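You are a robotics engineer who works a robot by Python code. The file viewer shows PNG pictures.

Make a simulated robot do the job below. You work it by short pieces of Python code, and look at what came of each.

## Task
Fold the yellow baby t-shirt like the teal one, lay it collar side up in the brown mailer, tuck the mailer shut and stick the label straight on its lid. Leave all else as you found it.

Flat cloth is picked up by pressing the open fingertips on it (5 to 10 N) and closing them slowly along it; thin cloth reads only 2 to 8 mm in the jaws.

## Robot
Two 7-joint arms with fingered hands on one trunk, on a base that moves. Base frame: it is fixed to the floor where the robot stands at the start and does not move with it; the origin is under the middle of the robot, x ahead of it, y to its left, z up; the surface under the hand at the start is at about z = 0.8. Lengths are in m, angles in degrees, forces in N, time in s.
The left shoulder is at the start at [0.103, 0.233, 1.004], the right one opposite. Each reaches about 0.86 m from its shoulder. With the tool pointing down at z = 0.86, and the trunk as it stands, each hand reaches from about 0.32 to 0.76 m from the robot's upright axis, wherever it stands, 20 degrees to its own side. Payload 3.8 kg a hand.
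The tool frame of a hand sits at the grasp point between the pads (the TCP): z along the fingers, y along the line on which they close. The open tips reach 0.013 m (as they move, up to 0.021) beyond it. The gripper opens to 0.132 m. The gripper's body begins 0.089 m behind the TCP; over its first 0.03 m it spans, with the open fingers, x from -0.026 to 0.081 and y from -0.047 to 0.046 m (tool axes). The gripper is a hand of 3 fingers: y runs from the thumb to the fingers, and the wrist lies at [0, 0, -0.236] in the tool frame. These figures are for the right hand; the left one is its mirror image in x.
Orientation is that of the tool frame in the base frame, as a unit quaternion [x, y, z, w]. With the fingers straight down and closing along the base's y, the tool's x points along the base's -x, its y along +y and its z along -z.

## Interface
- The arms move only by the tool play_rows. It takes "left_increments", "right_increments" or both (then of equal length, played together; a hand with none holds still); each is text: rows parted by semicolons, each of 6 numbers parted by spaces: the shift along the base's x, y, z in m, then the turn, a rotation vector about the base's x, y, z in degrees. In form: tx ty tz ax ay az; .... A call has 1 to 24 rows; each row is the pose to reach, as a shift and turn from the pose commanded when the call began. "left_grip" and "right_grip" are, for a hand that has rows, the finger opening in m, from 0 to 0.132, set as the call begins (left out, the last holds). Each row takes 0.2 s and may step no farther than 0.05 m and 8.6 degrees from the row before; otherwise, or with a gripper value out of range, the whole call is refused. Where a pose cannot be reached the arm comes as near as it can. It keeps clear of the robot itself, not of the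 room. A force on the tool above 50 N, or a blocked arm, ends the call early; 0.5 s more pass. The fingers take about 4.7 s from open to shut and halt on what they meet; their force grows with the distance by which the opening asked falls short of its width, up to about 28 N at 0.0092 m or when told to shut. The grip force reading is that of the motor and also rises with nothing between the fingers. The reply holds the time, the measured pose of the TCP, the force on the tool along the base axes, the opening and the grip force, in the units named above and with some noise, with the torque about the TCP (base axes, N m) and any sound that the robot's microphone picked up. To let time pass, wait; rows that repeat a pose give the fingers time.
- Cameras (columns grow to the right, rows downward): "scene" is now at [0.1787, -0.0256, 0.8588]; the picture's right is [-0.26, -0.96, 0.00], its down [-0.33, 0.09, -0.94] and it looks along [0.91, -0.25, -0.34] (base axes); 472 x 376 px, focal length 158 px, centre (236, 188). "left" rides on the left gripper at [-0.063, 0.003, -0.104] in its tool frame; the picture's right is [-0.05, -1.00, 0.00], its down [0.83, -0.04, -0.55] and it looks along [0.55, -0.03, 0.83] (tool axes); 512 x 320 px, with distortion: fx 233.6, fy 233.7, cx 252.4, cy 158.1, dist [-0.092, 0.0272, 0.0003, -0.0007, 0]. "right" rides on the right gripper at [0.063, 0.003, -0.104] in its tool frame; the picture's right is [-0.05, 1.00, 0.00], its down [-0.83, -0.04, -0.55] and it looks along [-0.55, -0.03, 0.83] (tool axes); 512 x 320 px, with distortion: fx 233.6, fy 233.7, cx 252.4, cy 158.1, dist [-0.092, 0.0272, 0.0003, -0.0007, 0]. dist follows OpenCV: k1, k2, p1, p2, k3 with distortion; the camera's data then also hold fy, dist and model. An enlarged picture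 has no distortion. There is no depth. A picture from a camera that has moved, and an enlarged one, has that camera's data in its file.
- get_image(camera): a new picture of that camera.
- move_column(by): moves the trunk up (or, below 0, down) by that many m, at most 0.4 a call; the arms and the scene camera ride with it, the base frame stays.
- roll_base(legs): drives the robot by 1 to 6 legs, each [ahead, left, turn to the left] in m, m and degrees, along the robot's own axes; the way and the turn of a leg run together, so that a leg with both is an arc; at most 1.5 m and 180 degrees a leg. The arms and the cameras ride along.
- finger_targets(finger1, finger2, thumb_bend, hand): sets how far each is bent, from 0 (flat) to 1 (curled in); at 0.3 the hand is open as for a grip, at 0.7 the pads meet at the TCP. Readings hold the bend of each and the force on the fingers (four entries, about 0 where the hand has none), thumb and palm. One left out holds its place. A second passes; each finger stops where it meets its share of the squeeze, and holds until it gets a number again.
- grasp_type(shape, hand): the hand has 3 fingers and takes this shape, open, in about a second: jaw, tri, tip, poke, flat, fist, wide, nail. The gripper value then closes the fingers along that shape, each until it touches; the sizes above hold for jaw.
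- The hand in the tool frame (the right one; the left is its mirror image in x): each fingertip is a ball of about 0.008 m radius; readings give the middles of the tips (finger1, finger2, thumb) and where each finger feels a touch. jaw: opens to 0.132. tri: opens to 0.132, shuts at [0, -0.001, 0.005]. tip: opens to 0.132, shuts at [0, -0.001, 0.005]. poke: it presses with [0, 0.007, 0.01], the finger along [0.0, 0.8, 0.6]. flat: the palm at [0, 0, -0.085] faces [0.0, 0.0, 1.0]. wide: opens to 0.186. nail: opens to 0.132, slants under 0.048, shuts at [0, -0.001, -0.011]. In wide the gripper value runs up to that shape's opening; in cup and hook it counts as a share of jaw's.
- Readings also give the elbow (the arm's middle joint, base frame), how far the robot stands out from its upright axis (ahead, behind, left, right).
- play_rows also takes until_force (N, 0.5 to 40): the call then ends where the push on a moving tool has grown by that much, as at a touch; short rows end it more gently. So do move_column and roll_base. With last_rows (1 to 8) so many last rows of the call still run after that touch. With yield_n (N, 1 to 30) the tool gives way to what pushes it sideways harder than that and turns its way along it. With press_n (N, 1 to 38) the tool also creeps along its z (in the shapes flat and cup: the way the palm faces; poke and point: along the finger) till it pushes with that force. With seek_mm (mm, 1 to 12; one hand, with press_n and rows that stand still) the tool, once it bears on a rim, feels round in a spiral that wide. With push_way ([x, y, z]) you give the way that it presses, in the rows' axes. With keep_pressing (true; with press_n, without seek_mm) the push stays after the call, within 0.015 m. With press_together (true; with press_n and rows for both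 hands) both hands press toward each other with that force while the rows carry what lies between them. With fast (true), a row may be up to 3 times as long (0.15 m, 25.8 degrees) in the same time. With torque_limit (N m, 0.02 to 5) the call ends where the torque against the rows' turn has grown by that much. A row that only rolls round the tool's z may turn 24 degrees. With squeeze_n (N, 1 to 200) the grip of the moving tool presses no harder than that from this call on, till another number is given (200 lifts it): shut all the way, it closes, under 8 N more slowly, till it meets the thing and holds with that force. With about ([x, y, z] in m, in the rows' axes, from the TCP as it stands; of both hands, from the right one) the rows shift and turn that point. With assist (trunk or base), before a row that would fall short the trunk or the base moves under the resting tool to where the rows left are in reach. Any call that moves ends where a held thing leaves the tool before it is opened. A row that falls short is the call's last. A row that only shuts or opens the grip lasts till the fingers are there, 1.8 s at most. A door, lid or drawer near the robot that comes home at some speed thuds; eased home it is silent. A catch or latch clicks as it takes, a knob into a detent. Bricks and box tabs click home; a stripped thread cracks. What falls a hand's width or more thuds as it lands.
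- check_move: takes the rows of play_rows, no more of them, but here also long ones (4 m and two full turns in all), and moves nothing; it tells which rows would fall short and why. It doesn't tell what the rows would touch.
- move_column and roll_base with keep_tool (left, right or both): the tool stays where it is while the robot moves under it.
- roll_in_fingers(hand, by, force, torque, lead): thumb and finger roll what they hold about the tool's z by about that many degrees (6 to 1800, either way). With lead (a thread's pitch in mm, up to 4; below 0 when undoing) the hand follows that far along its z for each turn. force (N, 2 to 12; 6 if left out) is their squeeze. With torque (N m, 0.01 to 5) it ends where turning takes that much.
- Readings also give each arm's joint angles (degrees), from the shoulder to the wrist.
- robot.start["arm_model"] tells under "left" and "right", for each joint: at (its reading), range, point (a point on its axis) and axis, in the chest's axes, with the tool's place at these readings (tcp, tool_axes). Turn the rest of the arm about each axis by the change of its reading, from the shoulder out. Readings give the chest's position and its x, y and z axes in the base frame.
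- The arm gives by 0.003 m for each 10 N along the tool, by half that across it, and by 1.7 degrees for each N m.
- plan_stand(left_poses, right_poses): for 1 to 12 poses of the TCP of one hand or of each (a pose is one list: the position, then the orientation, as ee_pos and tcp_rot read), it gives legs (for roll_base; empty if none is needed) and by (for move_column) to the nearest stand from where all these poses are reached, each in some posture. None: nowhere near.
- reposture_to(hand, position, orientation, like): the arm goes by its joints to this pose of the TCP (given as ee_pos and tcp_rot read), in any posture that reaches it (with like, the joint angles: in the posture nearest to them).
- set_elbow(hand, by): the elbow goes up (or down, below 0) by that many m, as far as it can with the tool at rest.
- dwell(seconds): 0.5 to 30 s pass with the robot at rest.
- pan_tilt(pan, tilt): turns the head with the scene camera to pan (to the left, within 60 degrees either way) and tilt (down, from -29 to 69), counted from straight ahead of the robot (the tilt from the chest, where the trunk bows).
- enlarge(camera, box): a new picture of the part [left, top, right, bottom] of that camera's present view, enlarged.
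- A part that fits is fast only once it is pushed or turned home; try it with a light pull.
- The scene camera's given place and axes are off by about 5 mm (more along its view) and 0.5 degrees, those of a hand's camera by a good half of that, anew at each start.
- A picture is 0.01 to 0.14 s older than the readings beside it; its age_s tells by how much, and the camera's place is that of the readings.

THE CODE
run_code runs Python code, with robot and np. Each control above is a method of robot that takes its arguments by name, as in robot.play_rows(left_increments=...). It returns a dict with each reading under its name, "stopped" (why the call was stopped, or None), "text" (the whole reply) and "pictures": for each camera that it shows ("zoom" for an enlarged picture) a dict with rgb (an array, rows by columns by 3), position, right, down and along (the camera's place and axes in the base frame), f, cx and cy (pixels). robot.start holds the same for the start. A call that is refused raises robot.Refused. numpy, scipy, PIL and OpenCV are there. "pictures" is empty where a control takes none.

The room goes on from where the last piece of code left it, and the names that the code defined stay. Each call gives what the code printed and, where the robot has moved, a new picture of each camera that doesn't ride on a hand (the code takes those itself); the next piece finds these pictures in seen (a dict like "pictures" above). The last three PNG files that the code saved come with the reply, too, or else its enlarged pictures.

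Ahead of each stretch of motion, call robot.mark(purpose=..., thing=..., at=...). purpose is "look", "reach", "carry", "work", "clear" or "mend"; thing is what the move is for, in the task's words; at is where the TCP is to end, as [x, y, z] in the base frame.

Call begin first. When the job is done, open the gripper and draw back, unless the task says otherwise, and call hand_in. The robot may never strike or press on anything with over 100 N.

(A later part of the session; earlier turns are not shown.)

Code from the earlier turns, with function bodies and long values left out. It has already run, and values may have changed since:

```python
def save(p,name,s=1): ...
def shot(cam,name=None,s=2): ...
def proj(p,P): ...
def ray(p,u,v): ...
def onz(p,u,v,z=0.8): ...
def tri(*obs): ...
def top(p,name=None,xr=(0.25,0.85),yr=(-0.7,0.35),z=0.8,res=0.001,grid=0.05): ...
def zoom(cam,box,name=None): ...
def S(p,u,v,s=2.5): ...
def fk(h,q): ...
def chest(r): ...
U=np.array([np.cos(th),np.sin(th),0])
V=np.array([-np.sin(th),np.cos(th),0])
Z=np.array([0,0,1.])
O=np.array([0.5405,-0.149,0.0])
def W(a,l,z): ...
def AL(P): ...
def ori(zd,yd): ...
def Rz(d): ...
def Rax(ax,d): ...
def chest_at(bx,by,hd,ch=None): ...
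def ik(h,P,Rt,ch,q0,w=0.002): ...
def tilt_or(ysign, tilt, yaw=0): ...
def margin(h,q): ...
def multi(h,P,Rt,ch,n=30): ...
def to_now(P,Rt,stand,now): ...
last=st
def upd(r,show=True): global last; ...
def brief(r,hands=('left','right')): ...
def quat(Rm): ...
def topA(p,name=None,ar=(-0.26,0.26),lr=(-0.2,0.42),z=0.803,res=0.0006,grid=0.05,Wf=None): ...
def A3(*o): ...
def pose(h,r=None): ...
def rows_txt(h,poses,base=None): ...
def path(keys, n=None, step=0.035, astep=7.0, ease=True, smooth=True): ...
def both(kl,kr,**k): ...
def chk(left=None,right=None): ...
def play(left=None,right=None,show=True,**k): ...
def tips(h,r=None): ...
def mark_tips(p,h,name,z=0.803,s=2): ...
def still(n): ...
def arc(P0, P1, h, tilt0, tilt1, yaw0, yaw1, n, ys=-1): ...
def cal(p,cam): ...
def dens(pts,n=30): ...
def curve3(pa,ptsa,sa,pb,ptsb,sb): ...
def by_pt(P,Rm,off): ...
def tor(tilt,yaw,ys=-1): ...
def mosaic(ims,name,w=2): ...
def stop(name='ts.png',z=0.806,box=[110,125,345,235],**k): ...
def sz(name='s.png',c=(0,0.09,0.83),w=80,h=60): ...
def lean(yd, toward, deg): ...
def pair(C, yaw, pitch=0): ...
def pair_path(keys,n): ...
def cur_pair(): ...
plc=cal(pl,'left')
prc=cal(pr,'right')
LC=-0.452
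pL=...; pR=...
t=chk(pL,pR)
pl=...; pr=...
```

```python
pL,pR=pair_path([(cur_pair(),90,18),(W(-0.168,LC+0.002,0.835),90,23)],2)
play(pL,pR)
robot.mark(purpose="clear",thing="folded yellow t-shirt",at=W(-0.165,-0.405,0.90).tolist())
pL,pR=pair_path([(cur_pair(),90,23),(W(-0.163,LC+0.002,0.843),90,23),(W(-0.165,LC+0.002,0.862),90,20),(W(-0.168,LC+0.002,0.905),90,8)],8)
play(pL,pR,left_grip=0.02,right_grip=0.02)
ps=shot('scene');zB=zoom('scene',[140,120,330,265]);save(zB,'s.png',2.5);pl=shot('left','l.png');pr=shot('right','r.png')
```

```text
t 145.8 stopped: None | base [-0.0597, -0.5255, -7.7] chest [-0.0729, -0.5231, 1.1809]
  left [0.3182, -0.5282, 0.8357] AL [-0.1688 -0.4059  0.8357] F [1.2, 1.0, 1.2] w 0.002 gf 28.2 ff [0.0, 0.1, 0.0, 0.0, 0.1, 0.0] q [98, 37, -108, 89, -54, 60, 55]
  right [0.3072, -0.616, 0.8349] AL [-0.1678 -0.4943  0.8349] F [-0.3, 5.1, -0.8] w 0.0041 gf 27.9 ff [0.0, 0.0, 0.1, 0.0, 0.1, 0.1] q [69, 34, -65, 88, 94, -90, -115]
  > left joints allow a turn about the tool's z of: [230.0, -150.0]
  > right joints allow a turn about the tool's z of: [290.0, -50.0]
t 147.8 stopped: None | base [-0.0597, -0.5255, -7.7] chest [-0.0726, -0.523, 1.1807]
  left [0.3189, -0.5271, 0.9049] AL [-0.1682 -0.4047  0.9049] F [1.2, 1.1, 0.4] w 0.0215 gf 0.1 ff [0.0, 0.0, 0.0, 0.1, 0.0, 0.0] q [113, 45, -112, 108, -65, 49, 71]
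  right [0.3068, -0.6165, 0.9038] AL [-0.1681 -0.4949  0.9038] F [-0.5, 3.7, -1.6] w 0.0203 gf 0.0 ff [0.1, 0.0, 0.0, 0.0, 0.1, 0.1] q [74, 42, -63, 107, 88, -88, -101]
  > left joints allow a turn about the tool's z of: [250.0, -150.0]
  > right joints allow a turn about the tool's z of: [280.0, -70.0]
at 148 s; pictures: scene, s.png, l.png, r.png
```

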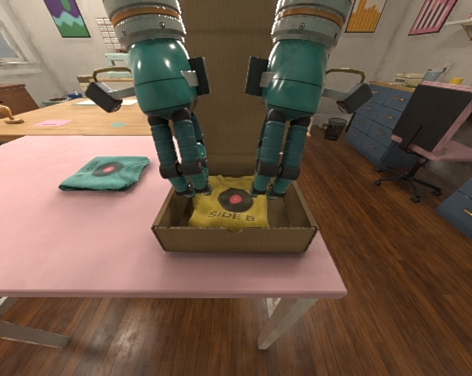

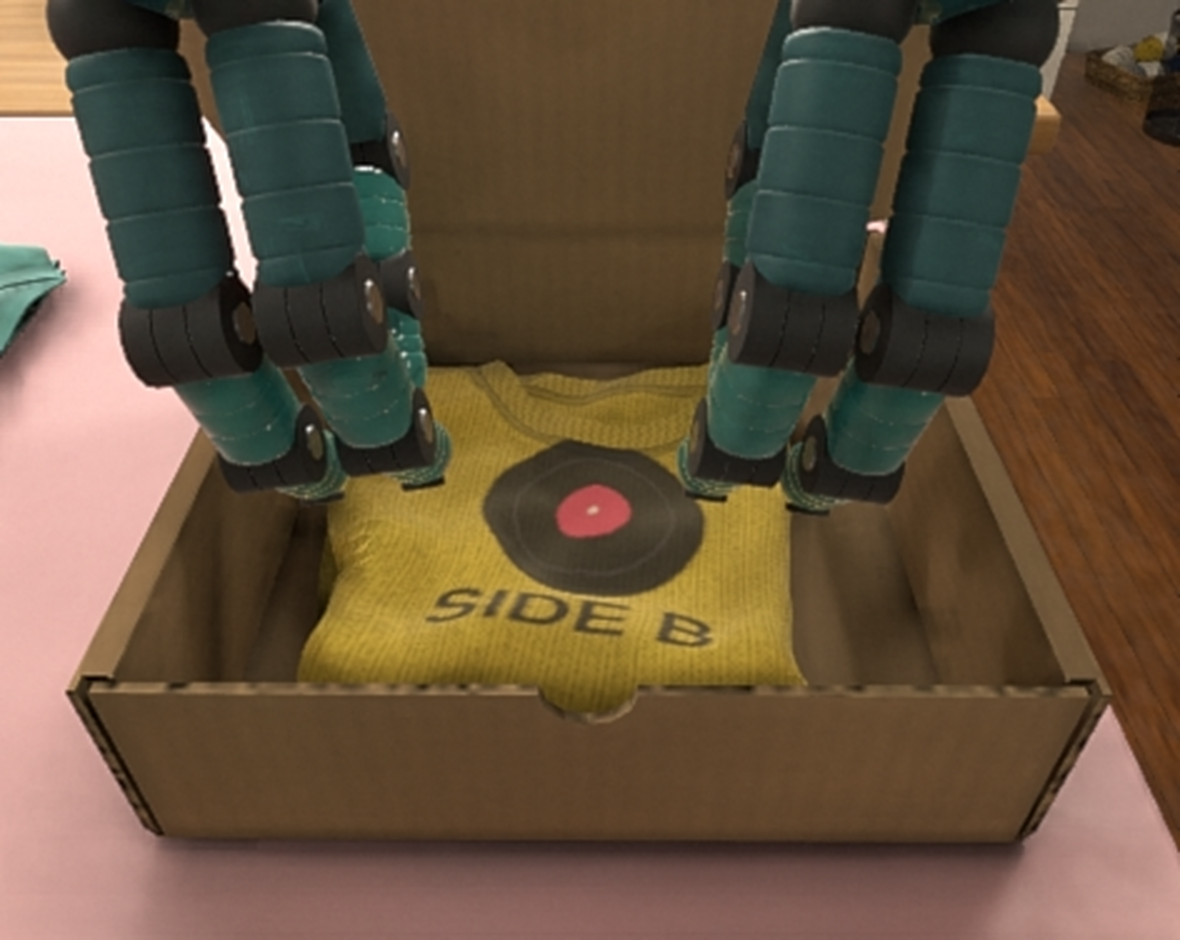

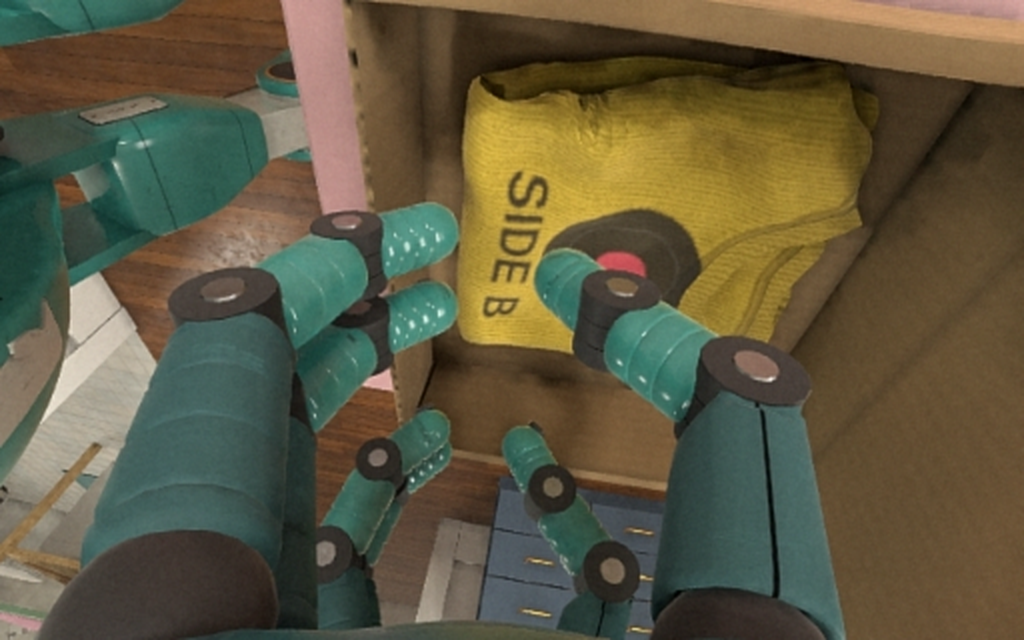

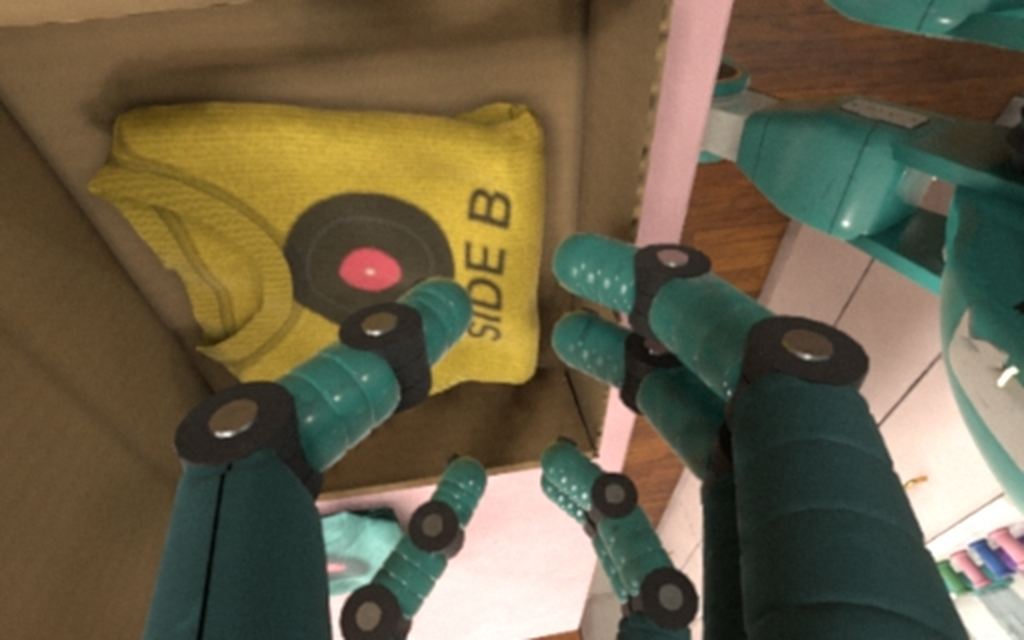

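```python
plc=cal(pl,'left');prc=cal(pr,'right')
a=topA(plc,None,ar=(-0.23,0.02),lr=(-0.58,-0.32),z=0.818,res=0.0005,grid=0.02);b=topA(prc,None,ar=(-0.23,0.02),lr=(-0.58,-0.32),z=0.818,res=0.0005,grid=0.02)
mosaic([a,b],'m.png')
LC=-0.4525
RwL=lean(-U,-V,20);RwR=lean(-U,V,20)
kL=[pose('left'),(W(-0.15,LC+0.085,0.98),lean(-U,-V,14)),(W(-0.075,LC+0.148,1.085),RwL)]
kR=[pose('right'),(W(-0.15,LC-0.085,0.98),lean(-U,V,14)),(W(-0.075,LC-0.148,1.085),RwR)]
pL,pR=both(kL,kR);t=chk(pL,pR)
robot.mark(purpose="reach",thing="mailer lid's side wings",at=W(-0.003,LC+0.134,1.035).tolist())
if 'every row is in reach' in t:
    play(pL,pR,left_grip=0.03,right_grip=0.03)
    upd(robot.pan_tilt(pan=0,tilt=20),False)
    ps=shot('scene');zB=zoom('scene',[110,60,365,310]);save(zB,'s.png',2.5);pl=shot('left');pr=shot('right');mosaic([pl,pr],'m2.png')
```

```text
every row is in reach
left fingertips at the last pose, as now bent (base frame): [[0.408, -0.429, 1.076], [0.405, -0.451, 1.084], [0.444, -0.445, 1.081]]
right fingertips at the last pose, as now bent (base frame): [[0.366, -0.741, 1.077], [0.369, -0.718, 1.085], [0.404, -0.735, 1.082]]
t 150.0 stopped: None | base [-0.0597, -0.5254, -7.7] chest [-0.0725, -0.5231, 1.1807]
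  left [0.4253, -0.441, 1.0851] AL [-0.0745 -0.3049  1.0851] F [1.1, 1.3, 0.7] w 0.0313 gf 0.0 ff [0.0, 0.0, 0.0, 0.0, 0.0, 0.1] q [119, 69, -102, 98, -50, 66, 43]
  right [0.3848, -0.7338, 1.0857] AL [-0.0749 -0.6005  1.0857] F [-0.6, 3.5, -1.3] w 0.0296 gf 0.1 ff [0.0, 0.0, 0.0, 0.0, 0.0, 0.0] q [82, 60, -46, 97, 104, -94, -123]
  > left joints allow a turn about the tool's z of: [220.0, -150.0]
  > right joints allow a turn about the tool's z of: [300.0, -50.0]
at 151 s; pictures: scene, m.png, s.png, m2.png
```

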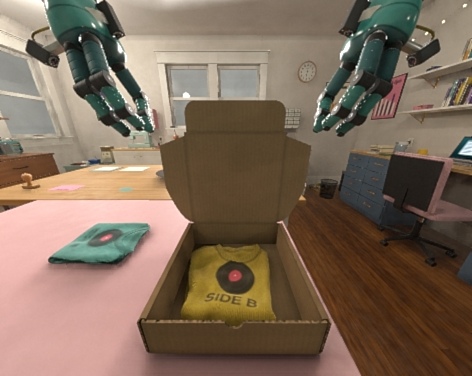

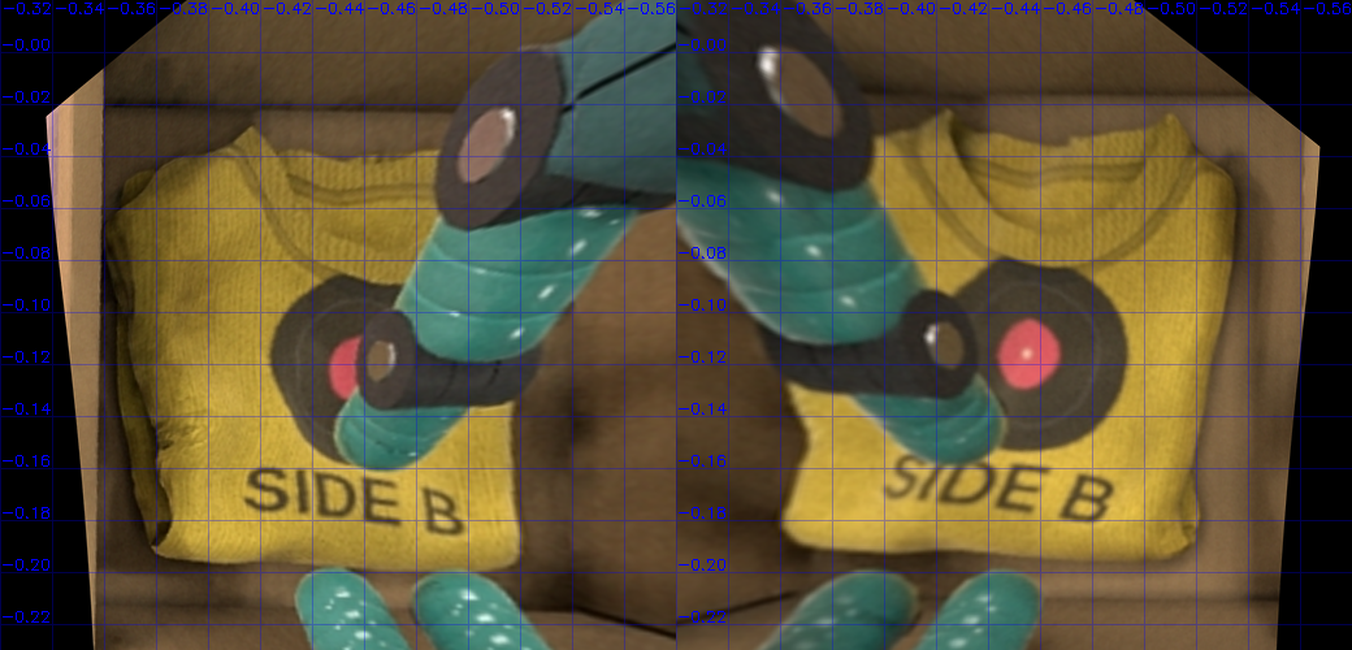

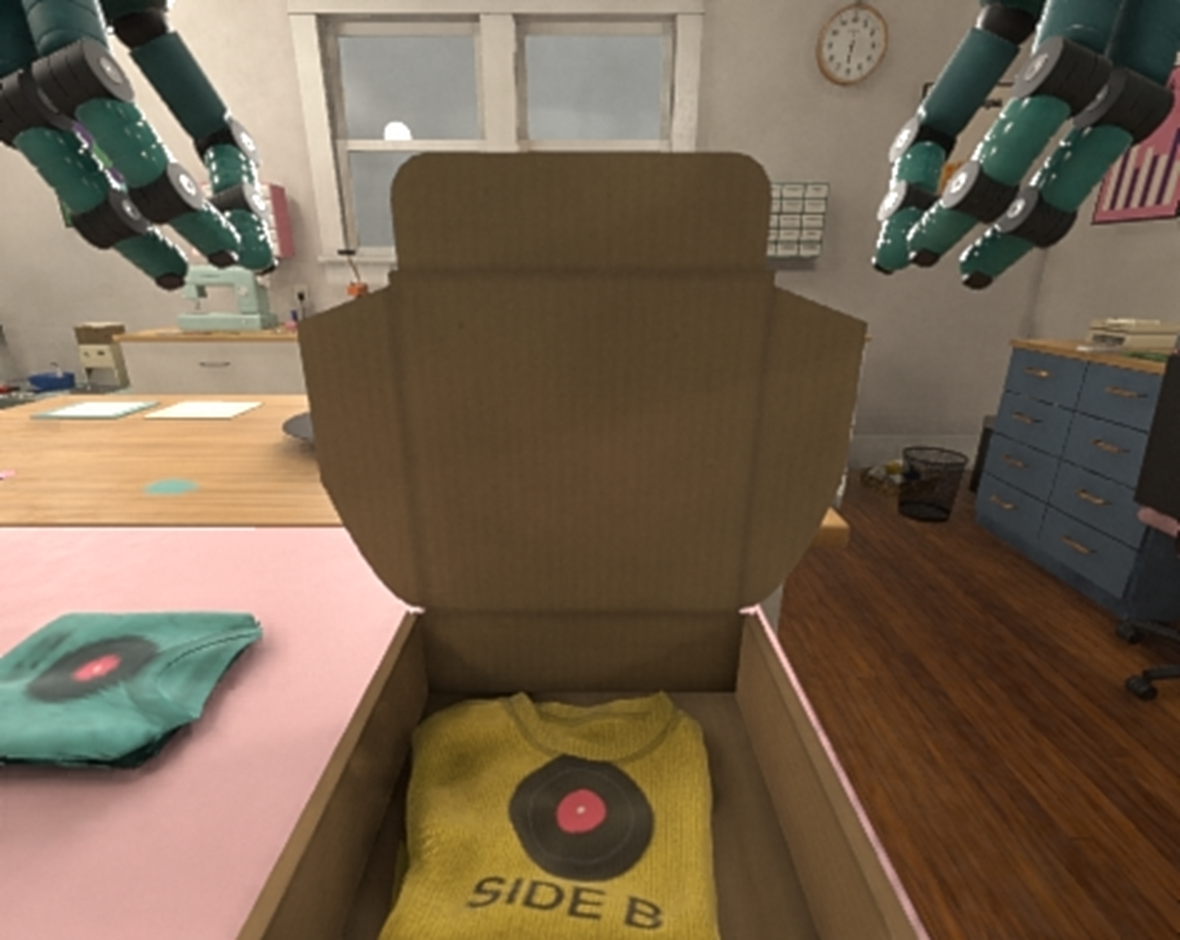

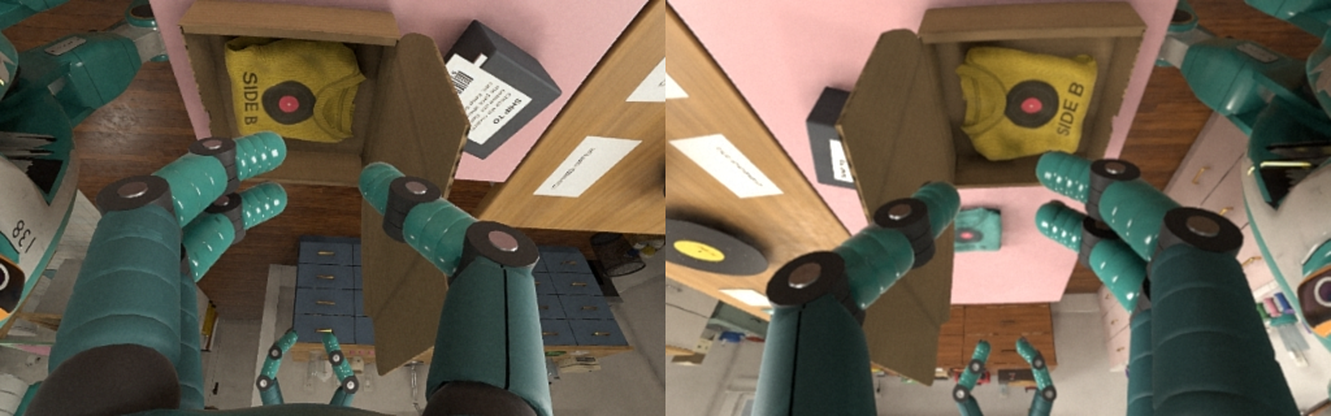

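```python
zl=cal(zoom('left',[125,0,320,130]),'left');zr=cal(zoom('right',[190,0,385,150]),'right')
zl['position']=cal(pl,'left')['position'];zr['position']=cal(pr,'right')['position']
kw=dict(ar=(-0.23,0.02),lr=(-0.58,-0.32),z=0.818,res=0.0005,grid=0.02)
zq=zoom('scene',[160,215,310,335])
mosaic([topA(zl,**kw),topA(zr,**kw),topA(zq,**kw),topA(ps,ar=(-0.125,0.125),lr=(-0.25,0.01),z=0.818,res=0.0005,grid=0.02)],'m.png')
def ona(p,u,v,a):
    o,d=ray(p,u,v);return AL(o+d*((a-(o-O)@U)/(d@U)))
for n,(u,v) in dict(flapTL=(420,153),flapTR=(745,153),flapL=(393,220),flapR=(771,220),creaseL=(398,270),creaseR=(767,270),lidL=(390,270),lidR=(775,270),wrootL=(390,286),wtipL=(299,320),wtipR=(867,322),wlowL=(320,480),wlowR=(842,480),wcL=(403,400),wcR=(761,400),hingeL=(424,609),hingeR=(741,609),t1=(380,580),t2=(345,530)).items():
    P=ona(*S(zB,u,v),-0.004);print(n,P.round(4),'lat %.4f'%(P[1]-LC))
print('wtipL',A3(S(zB,299,320),S(cal(pl,'left'),470,128,1.3)),'wtipR',A3(S(zB,867,322),S(cal(pr,'right'),836-665.6,127,1.3)))
save(zl,'z1.png',2)
```

```text
flapTL [-0.004  -0.3718  1.1301] lat 0.0807
flapTR [-0.004  -0.5332  1.1301] lat -0.0807
flapL [-0.004  -0.355   1.0996] lat 0.0975
flapR [-0.004  -0.5494  1.0996] lat -0.0969
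creaseL [-0.004  -0.355   1.0754] lat 0.0975
creaseR [-0.004  -0.5499  1.0754] lat -0.0974
lidL [-0.004  -0.3507  1.0754] lat 0.1018
lidR [-0.004  -0.5541  1.0754] lat -0.1016
wrootL [-0.004  -0.3498  1.0674] lat 0.1027
wtipL [-0.004  -0.2985  1.0498] lat 0.1540
wtipR [-0.004  -0.607   1.0488] lat -0.1545
wlowL [-0.004  -0.2957  0.9575] lat 0.1568
wlowR [-0.004  -0.6069  0.9575] lat -0.1544
wcL [-0.004  -0.3503  1.0058] lat 0.1022
wcR [-0.004  -0.5537  1.0058] lat -0.1012
hingeL [-0.004  -0.3495  0.8687] lat 0.1030
hingeR [-0.004  -0.5547  0.8687] lat -0.1022
t1 [-0.004  -0.3235  0.8899] lat 0.1290
t2 [-0.004  -0.3061  0.9248] lat 0.1464
wtipL (array([-0.0063, -0.2995,  1.05  ]), [0.0, 0.0]) wtipR (array([ 0.0004, -0.6109,  1.0466]), [0.0024, 0.0024])
at 151 s; pictures: m.png, z1.png
```

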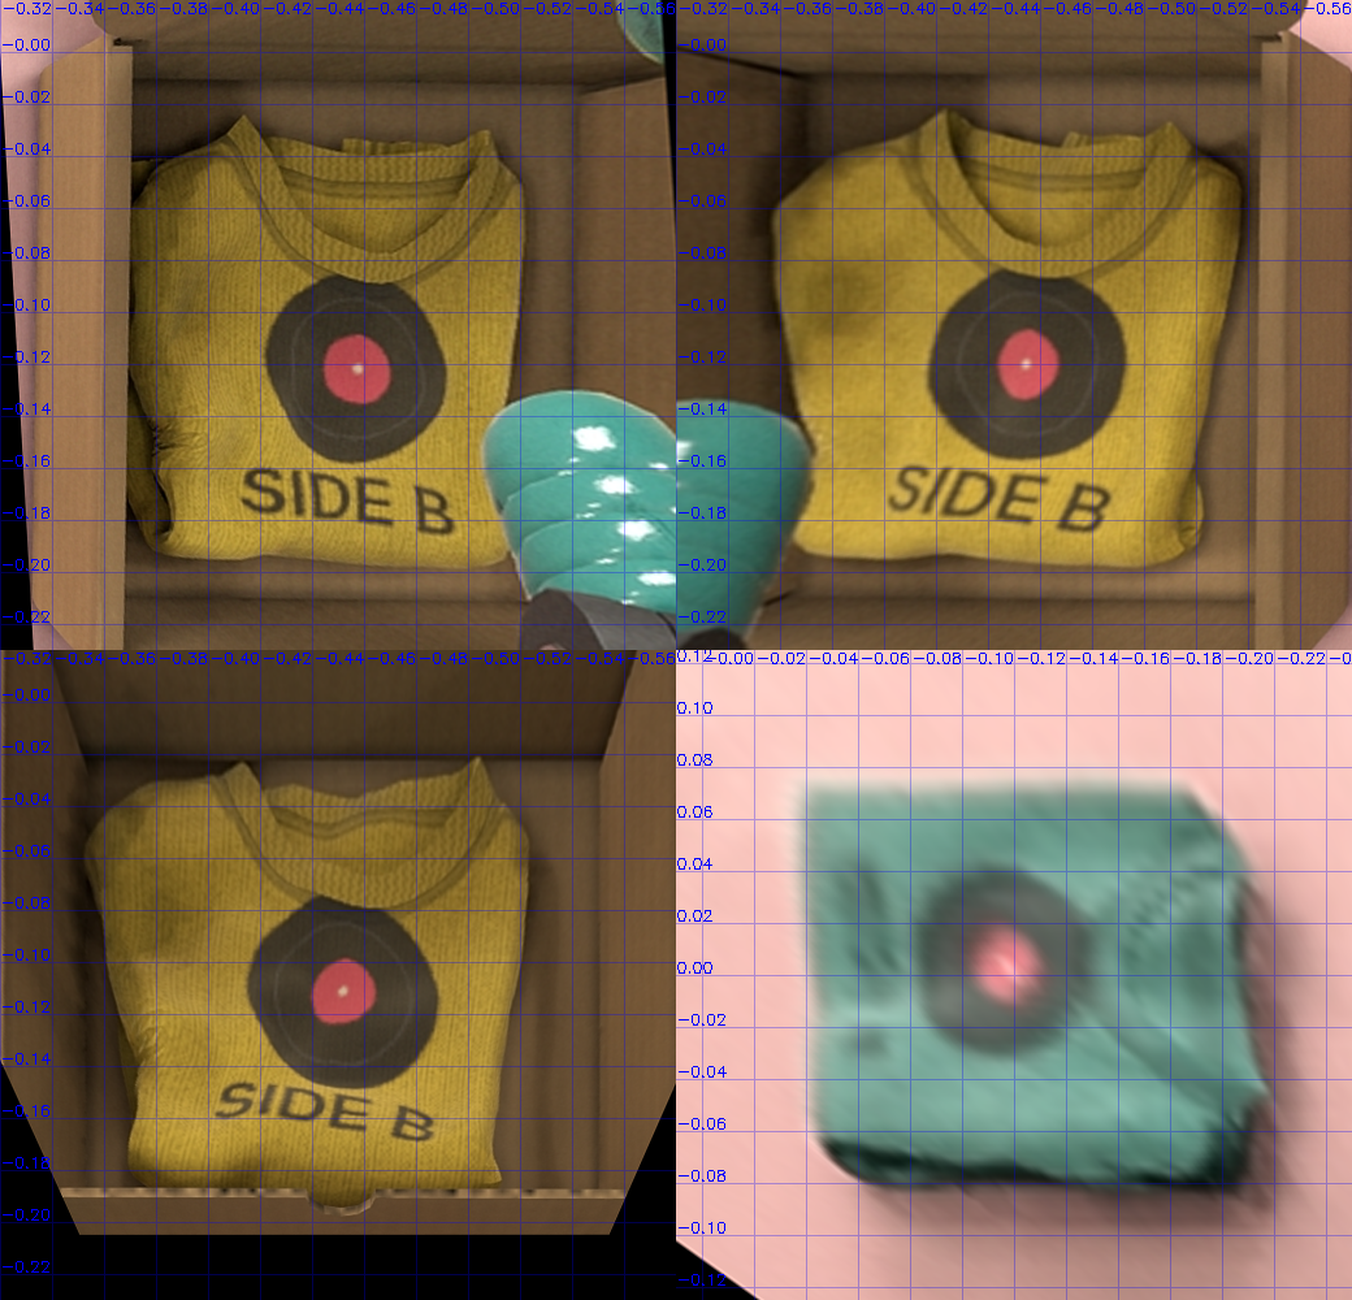

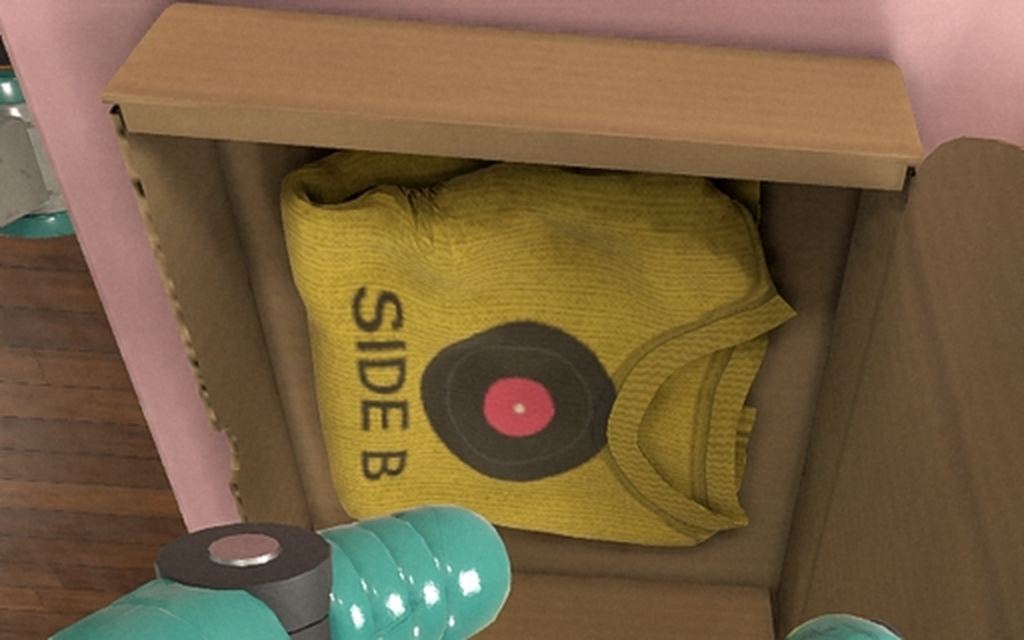

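```python
RT=lean(V,U,8)
kR=[pose('right'),(W(-0.10,-0.54,1.02),lean(Rz(50)@V,V,8)),(W(-0.085,-0.45,0.93),RT),(W(-0.072,-0.438,0.885),RT)]
pR=path(kR,astep=7.5,step=0.03);print(len(pR));t=chk(None,pR+[(W(-0.068,-0.437,0.82),RT)])
robot.mark(purpose="mend",thing="folded yellow t-shirt, tuck its loose left shoulder in",at=W(-0.068,-0.449,0.82).tolist())
if 'every row is in reach' in t:
    play(None,pR,right_grip=0.124)
    pr=shot('right');mark_tips(cal(pr,'right'),'right','r.png',z=0.82);zB=zoom('scene',[130,150,340,345]);save(zB,'s.png',2.5)
    print([AL(t) for t in tips('right')])
```

```text
17
every row is in reach
right fingertips at the last pose, as now bent (base frame): [[0.406, -0.548, 0.813], [0.429, -0.551, 0.816], [0.411, -0.596, 0.816]]
t 155.1 stopped: None | base [-0.0597, -0.5255, -7.7] chest [-0.072, -0.5231, 1.1806]
  left [0.4252, -0.4411, 1.0851] AL [-0.0746 -0.305   1.0851] F [1.3, 1.2, 0.9] w 0.0313 gf 0.1 ff [0.0, 0.1, 0.0, 0.0, 0.0, 0.0] q [120, 69, -102, 98, -50, 66, 43]
  right [0.4097, -0.5729, 0.8846] AL [-0.0721 -0.4377  0.8846] F [0.0, -0.2, -0.2] w 0.1235 gf 0.1 ff [0.0, 0.0, 0.1, 0.0, 0.0, 0.1] q [84, 26, -71, 88, 72, -87, -13]
  > right joints allow a turn about the tool's z of: [200.0, -160.0]
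[array([-0.084 , -0.3679,  0.878 ]), array([-0.0603, -0.3671,  0.8805]), array([-0.0713, -0.5089,  0.8808])]
at 155 s; pictures: scene, r.png, s.png
```

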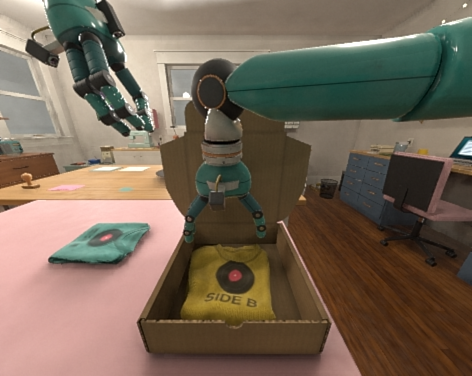

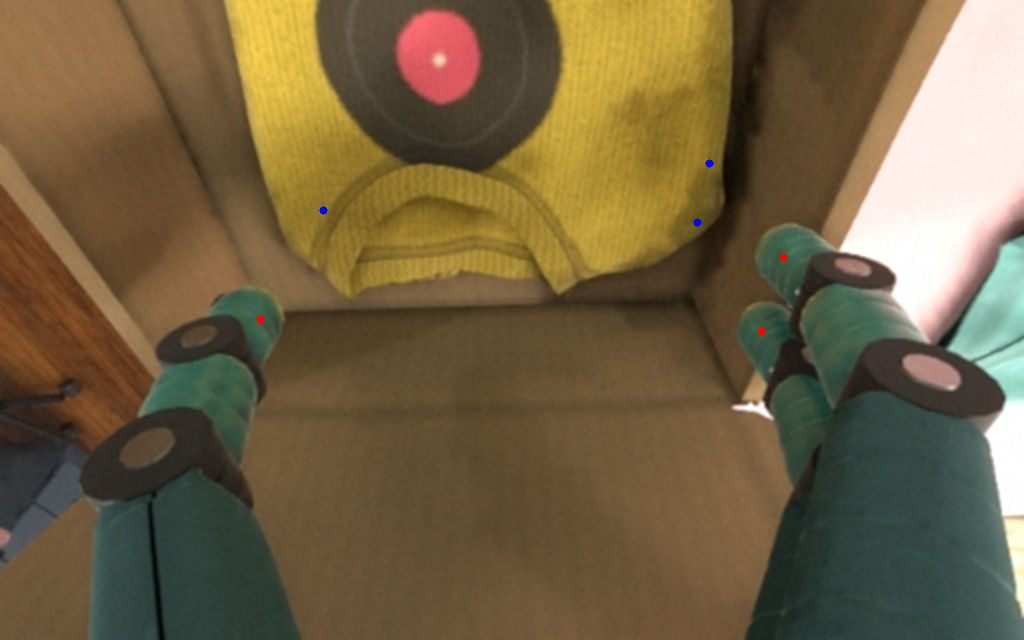

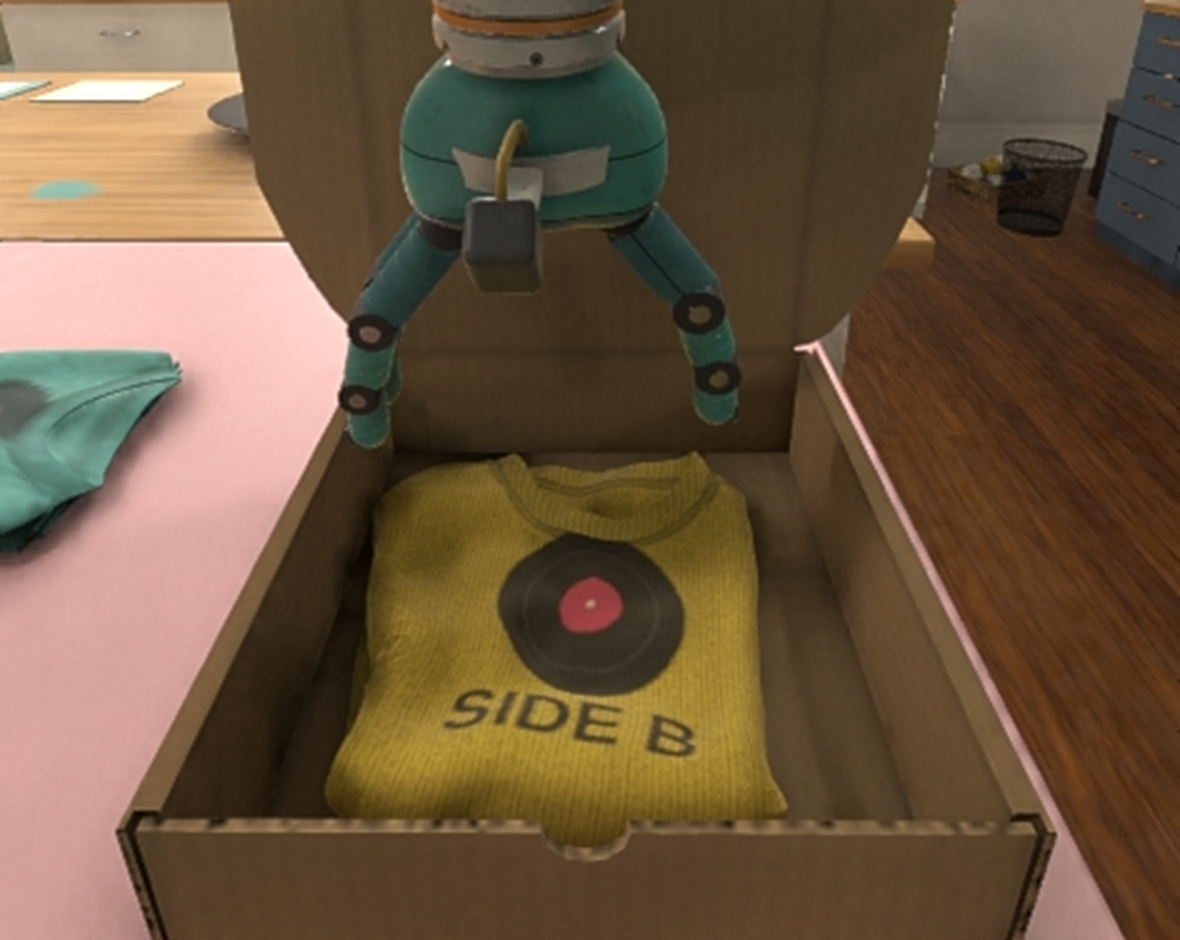

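```python
RT=lean(V,U,5)
play(None,path([pose('right'),(W(-0.077,-0.4355,0.855),RT),(W(-0.077,-0.4355,0.826),RT)],step=0.016),show=False)
upd(robot.play_rows(right_increments=still(3),press_n=3))
P,Rm=pose('right')
play(None,path([(P,Rm),(P-0.013*V,Rm)],n=5,ease=False),right_grip=0.097,press_n=3)
print([AL(t) for t in tips('right')])
pr=shot('right','r.png');zB=zoom('scene',[130,150,340,345]);save(zB,'s.png',2.5)
```

```text
t 157.4 stopped: None | base [-0.0597, -0.5255, -7.7] chest [-0.0725, -0.5231, 1.1809]
  left [0.4252, -0.4411, 1.0848] AL [-0.0746 -0.305   1.0848] F [1.2, 1.2, 0.5] w 0.0313 gf 0.1 ff [0.0, 0.1, 0.0, 0.1, 0.0, 0.0] q [119, 69, -102, 98, -50, 66, 43]
  right [0.405, -0.5703, 0.8227] AL [-0.0771 -0.4358  0.8227] F [0.2, 0.4, 0.5] w 0.1235 gf 0.0 ff [0.0, 0.0, 0.0, 0.1, 0.0, 0.0] q [79, 23, -75, 82, 70, -82, -15]
  > right joints allow a turn about the tool's z of: [230.0, -160.0]
t 158.9 stopped: None | base [-0.0597, -0.5255, -7.7] chest [-0.0725, -0.5231, 1.1809]
  left [0.4251, -0.4411, 1.0849] AL [-0.0747 -0.3051  1.0849] F [1.1, 1.1, 0.5] w 0.0313 gf 0.0 ff [0.0, 0.0, 0.1, 0.0, 0.1, 0.1] q [119, 69, -102, 98, -50, 66, 43]
  right [0.4036, -0.5827, 0.8196] AL [-0.0768 -0.4483  0.8196] F [-0.1, 0.5, 0.2] w 0.0374 gf 3.3 ff [0.0, 0.0, 0.0, 0.0, 0.0, 0.1] q [79, 25, -75, 84, 69, -82, -15]
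  > right joints allow a turn about the tool's z of: [230.0, -160.0]
[array([-0.0883, -0.4238,  0.8138]), array([-0.0646, -0.4241,  0.8162]), array([-0.0771, -0.4723,  0.8163])]
at 159 s; pictures: scene, r.png, s.png
```

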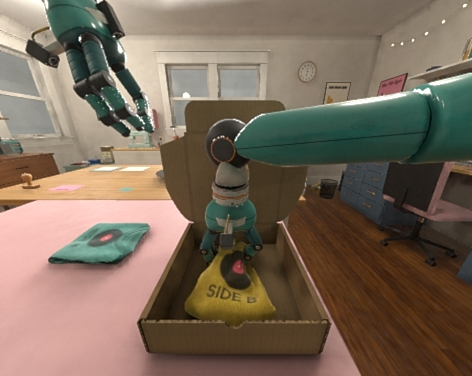

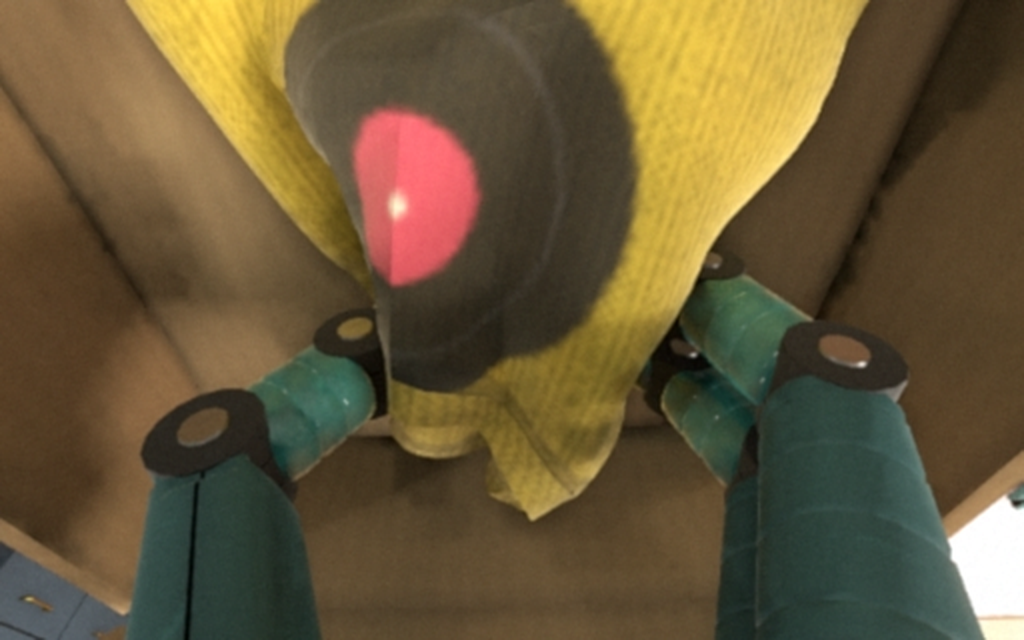

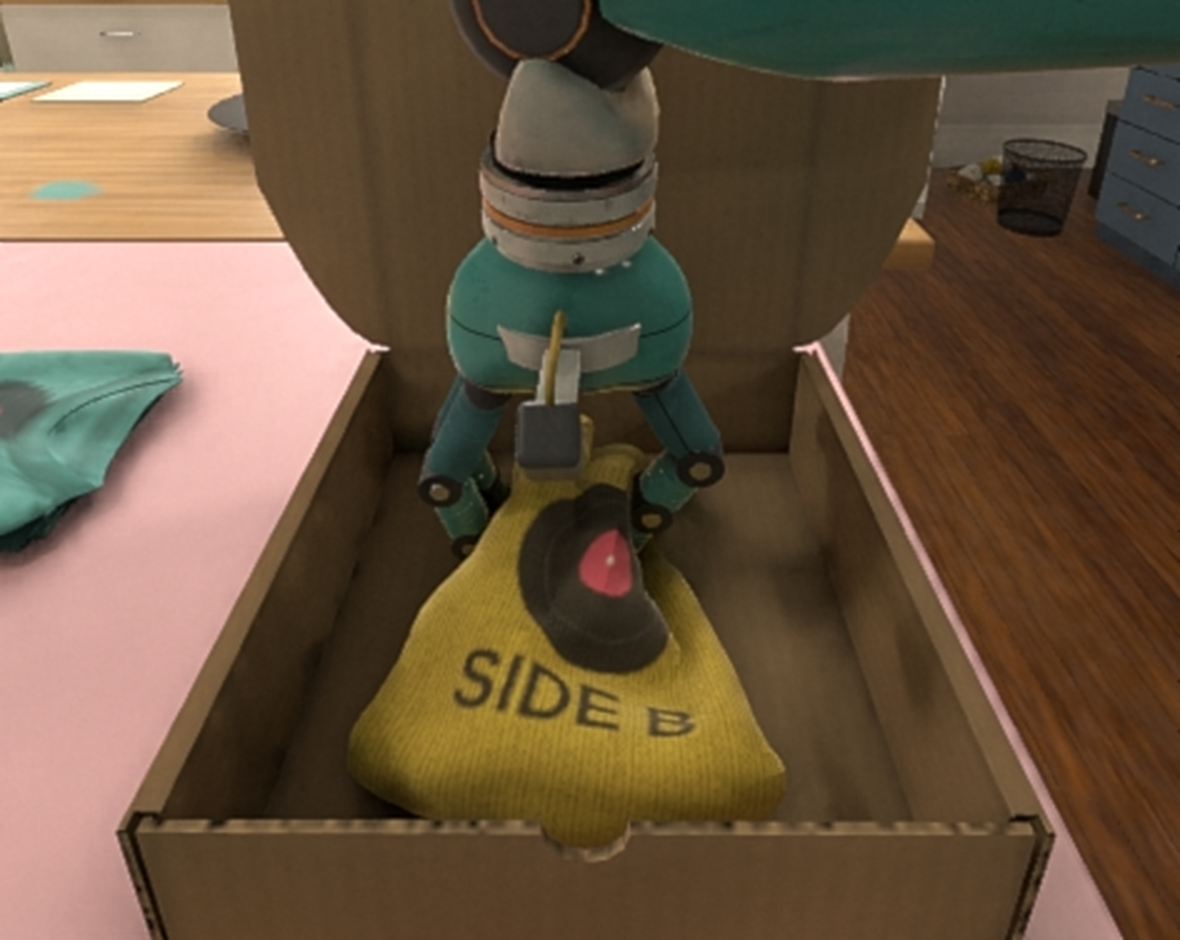

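```python
print(last['text'])
robot.mark(purpose="mend",thing="folded yellow t-shirt, spread the bunched collar end again",at=pose('right')[0].tolist())
P,Rm=pose('right')
play(None,[(P-0.001*Z,Rm)]*4,right_grip=0.075)
print([AL(t) for t in tips('right')])
pr=shot('right','r.png');zB=zoom('scene',[130,150,340,345]);save(zB,'s.png',2.5)
```

```text
t: 158.9
left_ee_pos: [0.4251, -0.4411, 1.0849]
left_tcp_rot: [-0.647, 0.742, -0.113, -0.13]
left_contact_force: [1.1, 1.1, 0.5]
left_moment: [-0.13, 0.18, -0.04]
left_grip_width: 0.0313
left_grip_force: 0.0
left_shape: jaw
left_bend: [0.61, 0.61, 0.6]
left_finger forces: [0.0, 0.0, 0.1, 0.0, 0.1, 0.1]
left_fingertips: [[-0.0125, 0.0235, 0.0043], [0.0115, 0.0236, 0.0049], [0.0003, -0.024, 0.0045]]
left_joint angles: [119.4, 68.8, -102.3, 97.9, -49.9, 66.3, 42.8]
left_elbow: [0.243, -0.1352, 1.3438]
right_ee_pos: [0.4036, -0.5827, 0.8196]
right_tcp_rot: [0.069, 0.997, -0.003, 0.045]
right_contact_force: [-0.1, 0.5, 0.2]
right_moment: [-0.05, -0.02, 0.0]
right_grip_width: 0.0374
right_grip_force: 3.3
right_shape: jaw
right_bend: [0.6, 0.6, 0.59]
right_finger forces: [0.0, 0.0, 0.0, 0.0, 0.0, 0.1]
right_fingertips: [[0.012, 0.0244, 0.0047], [-0.0118, 0.0242, 0.0045], [0.0006, -0.024, 0.0033]]
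right_joint angles: [78.6, 25.1, -74.8, 83.8, 69.2, -81.9, -15.2]
right_elbow: [0.2381, -0.8381, 1.0981]
right joints allow a turn about the tool's z of: [230.0, -160.0]
trunk travel left (down, up): [-0.478, 0.004]
robot x, y, heading: [-0.0597, -0.5255, -7.7]
stands out: [0.54, 0.28, 0.51, 0.33]
chest position: [-0.0725, -0.5231, 1.1809]
chest axes: [[0.9811, -0.1342, -0.1396], [0.1355, 0.9908, 0.0], [0.1383, -0.0189, 0.9902]]
head pan, tilt: [0.0, 20.1]
t 160.2 stopped: None | base [-0.0597, -0.5255, -7.7] chest [-0.0724, -0.5231, 1.1809]
  left [0.4252, -0.4411, 1.0849] AL [-0.0746 -0.305   1.0849] F [1.2, 1.2, 0.5] w 0.0313 gf 0.0 ff [0.0, 0.0, 0.0, 0.0, 0.1, 0.0] q [119, 69, -102, 98, -50, 66, 43]
  right [0.4036, -0.5827, 0.8186] AL [-0.0768 -0.4483  0.8186] F [0.1, 0.2, 0.0] w 0.0768 gf 3.9 ff [0.1, 0.0, 0.0, 0.1, 0.1, 0.0] q [78, 25, -75, 84, 69, -82, -15]
  > right joints allow a turn about the tool's z of: [230.0, -160.0]
[array([-0.0884, -0.4024,  0.8125]), array([-0.0642, -0.4035,  0.815 ]), array([-0.077 , -0.4995,  0.8162])]
at 160 s; pictures: scene, r.png, s.png
```

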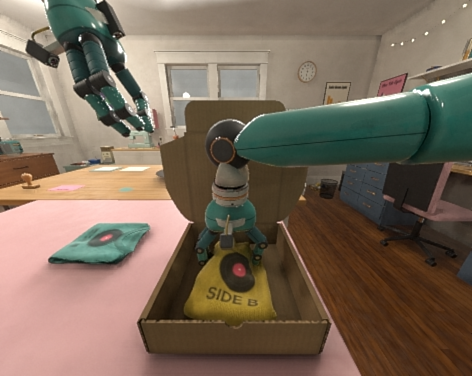

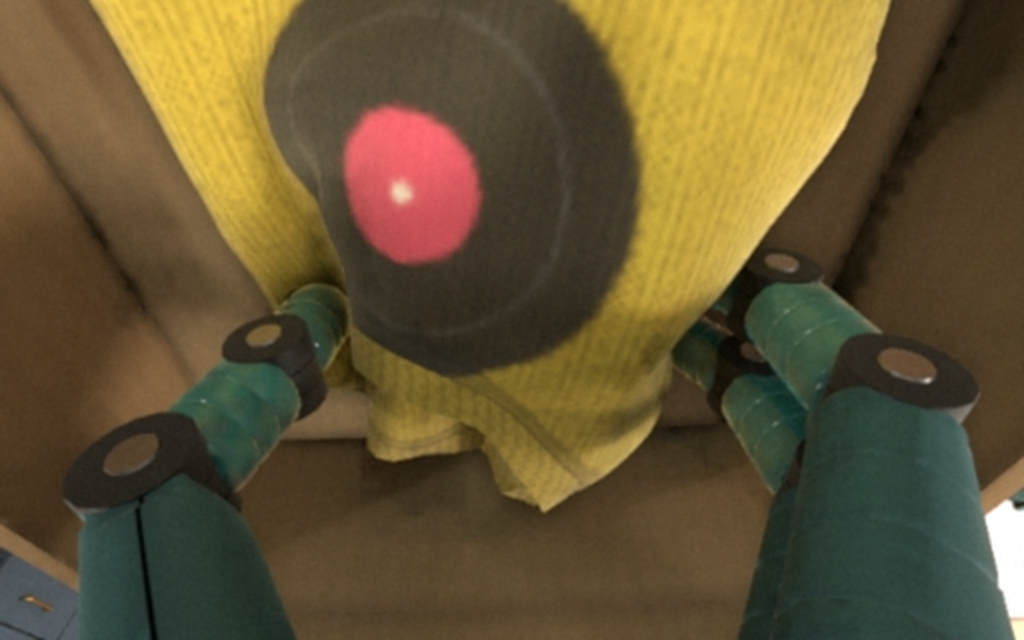

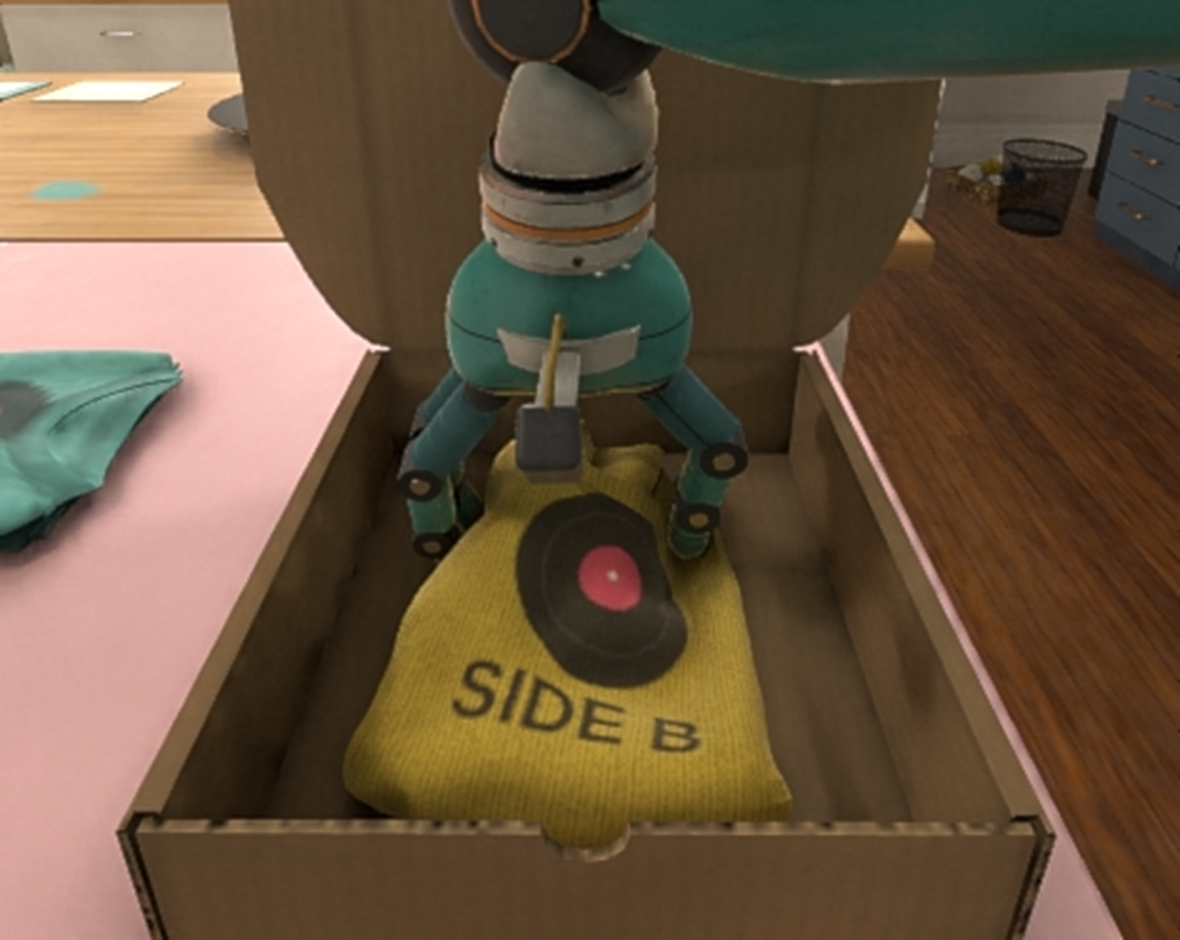

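```python
P,Rm=pose('right')
play(None,[(P-0.0005*Z,Rm)]*4,right_grip=0.106)
print([AL(t) for t in tips('right')])
pr=shot('right','r.png');zB=zoom('scene',[130,150,340,345]);save(zB,'s.png',2.5)
zl=zoom('left',[125,0,320,130]);save(zl,'l.png',2)
```

```text
t 162.1 stopped: None | base [-0.0597, -0.5255, -7.7] chest [-0.0725, -0.5231, 1.1809]
  left [0.4252, -0.4411, 1.085] AL [-0.0746 -0.305   1.085 ] F [1.1, 1.2, 0.5] w 0.0313 gf 0.0 ff [0.1, 0.0, 0.0, 0.0, 0.0, 0.0] q [119, 69, -102, 98, -50, 66, 43]
  right [0.4038, -0.5829, 0.8175] AL [-0.0765 -0.4484  0.8175] F [0.3, -0.1, 0.5] w 0.1076 gf 0.1 ff [0.0, 0.0, 0.0, 0.1, 0.0, 0.0] q [78, 25, -75, 84, 69, -82, -15]
  > right joints allow a turn about the tool's z of: [230.0, -160.0]
[array([-0.0876, -0.3875,  0.8114]), array([-0.0641, -0.3872,  0.8138]), array([-0.0767, -0.5123,  0.8139])]
at 162 s; pictures: scene, r.png, s.png, l.png
```

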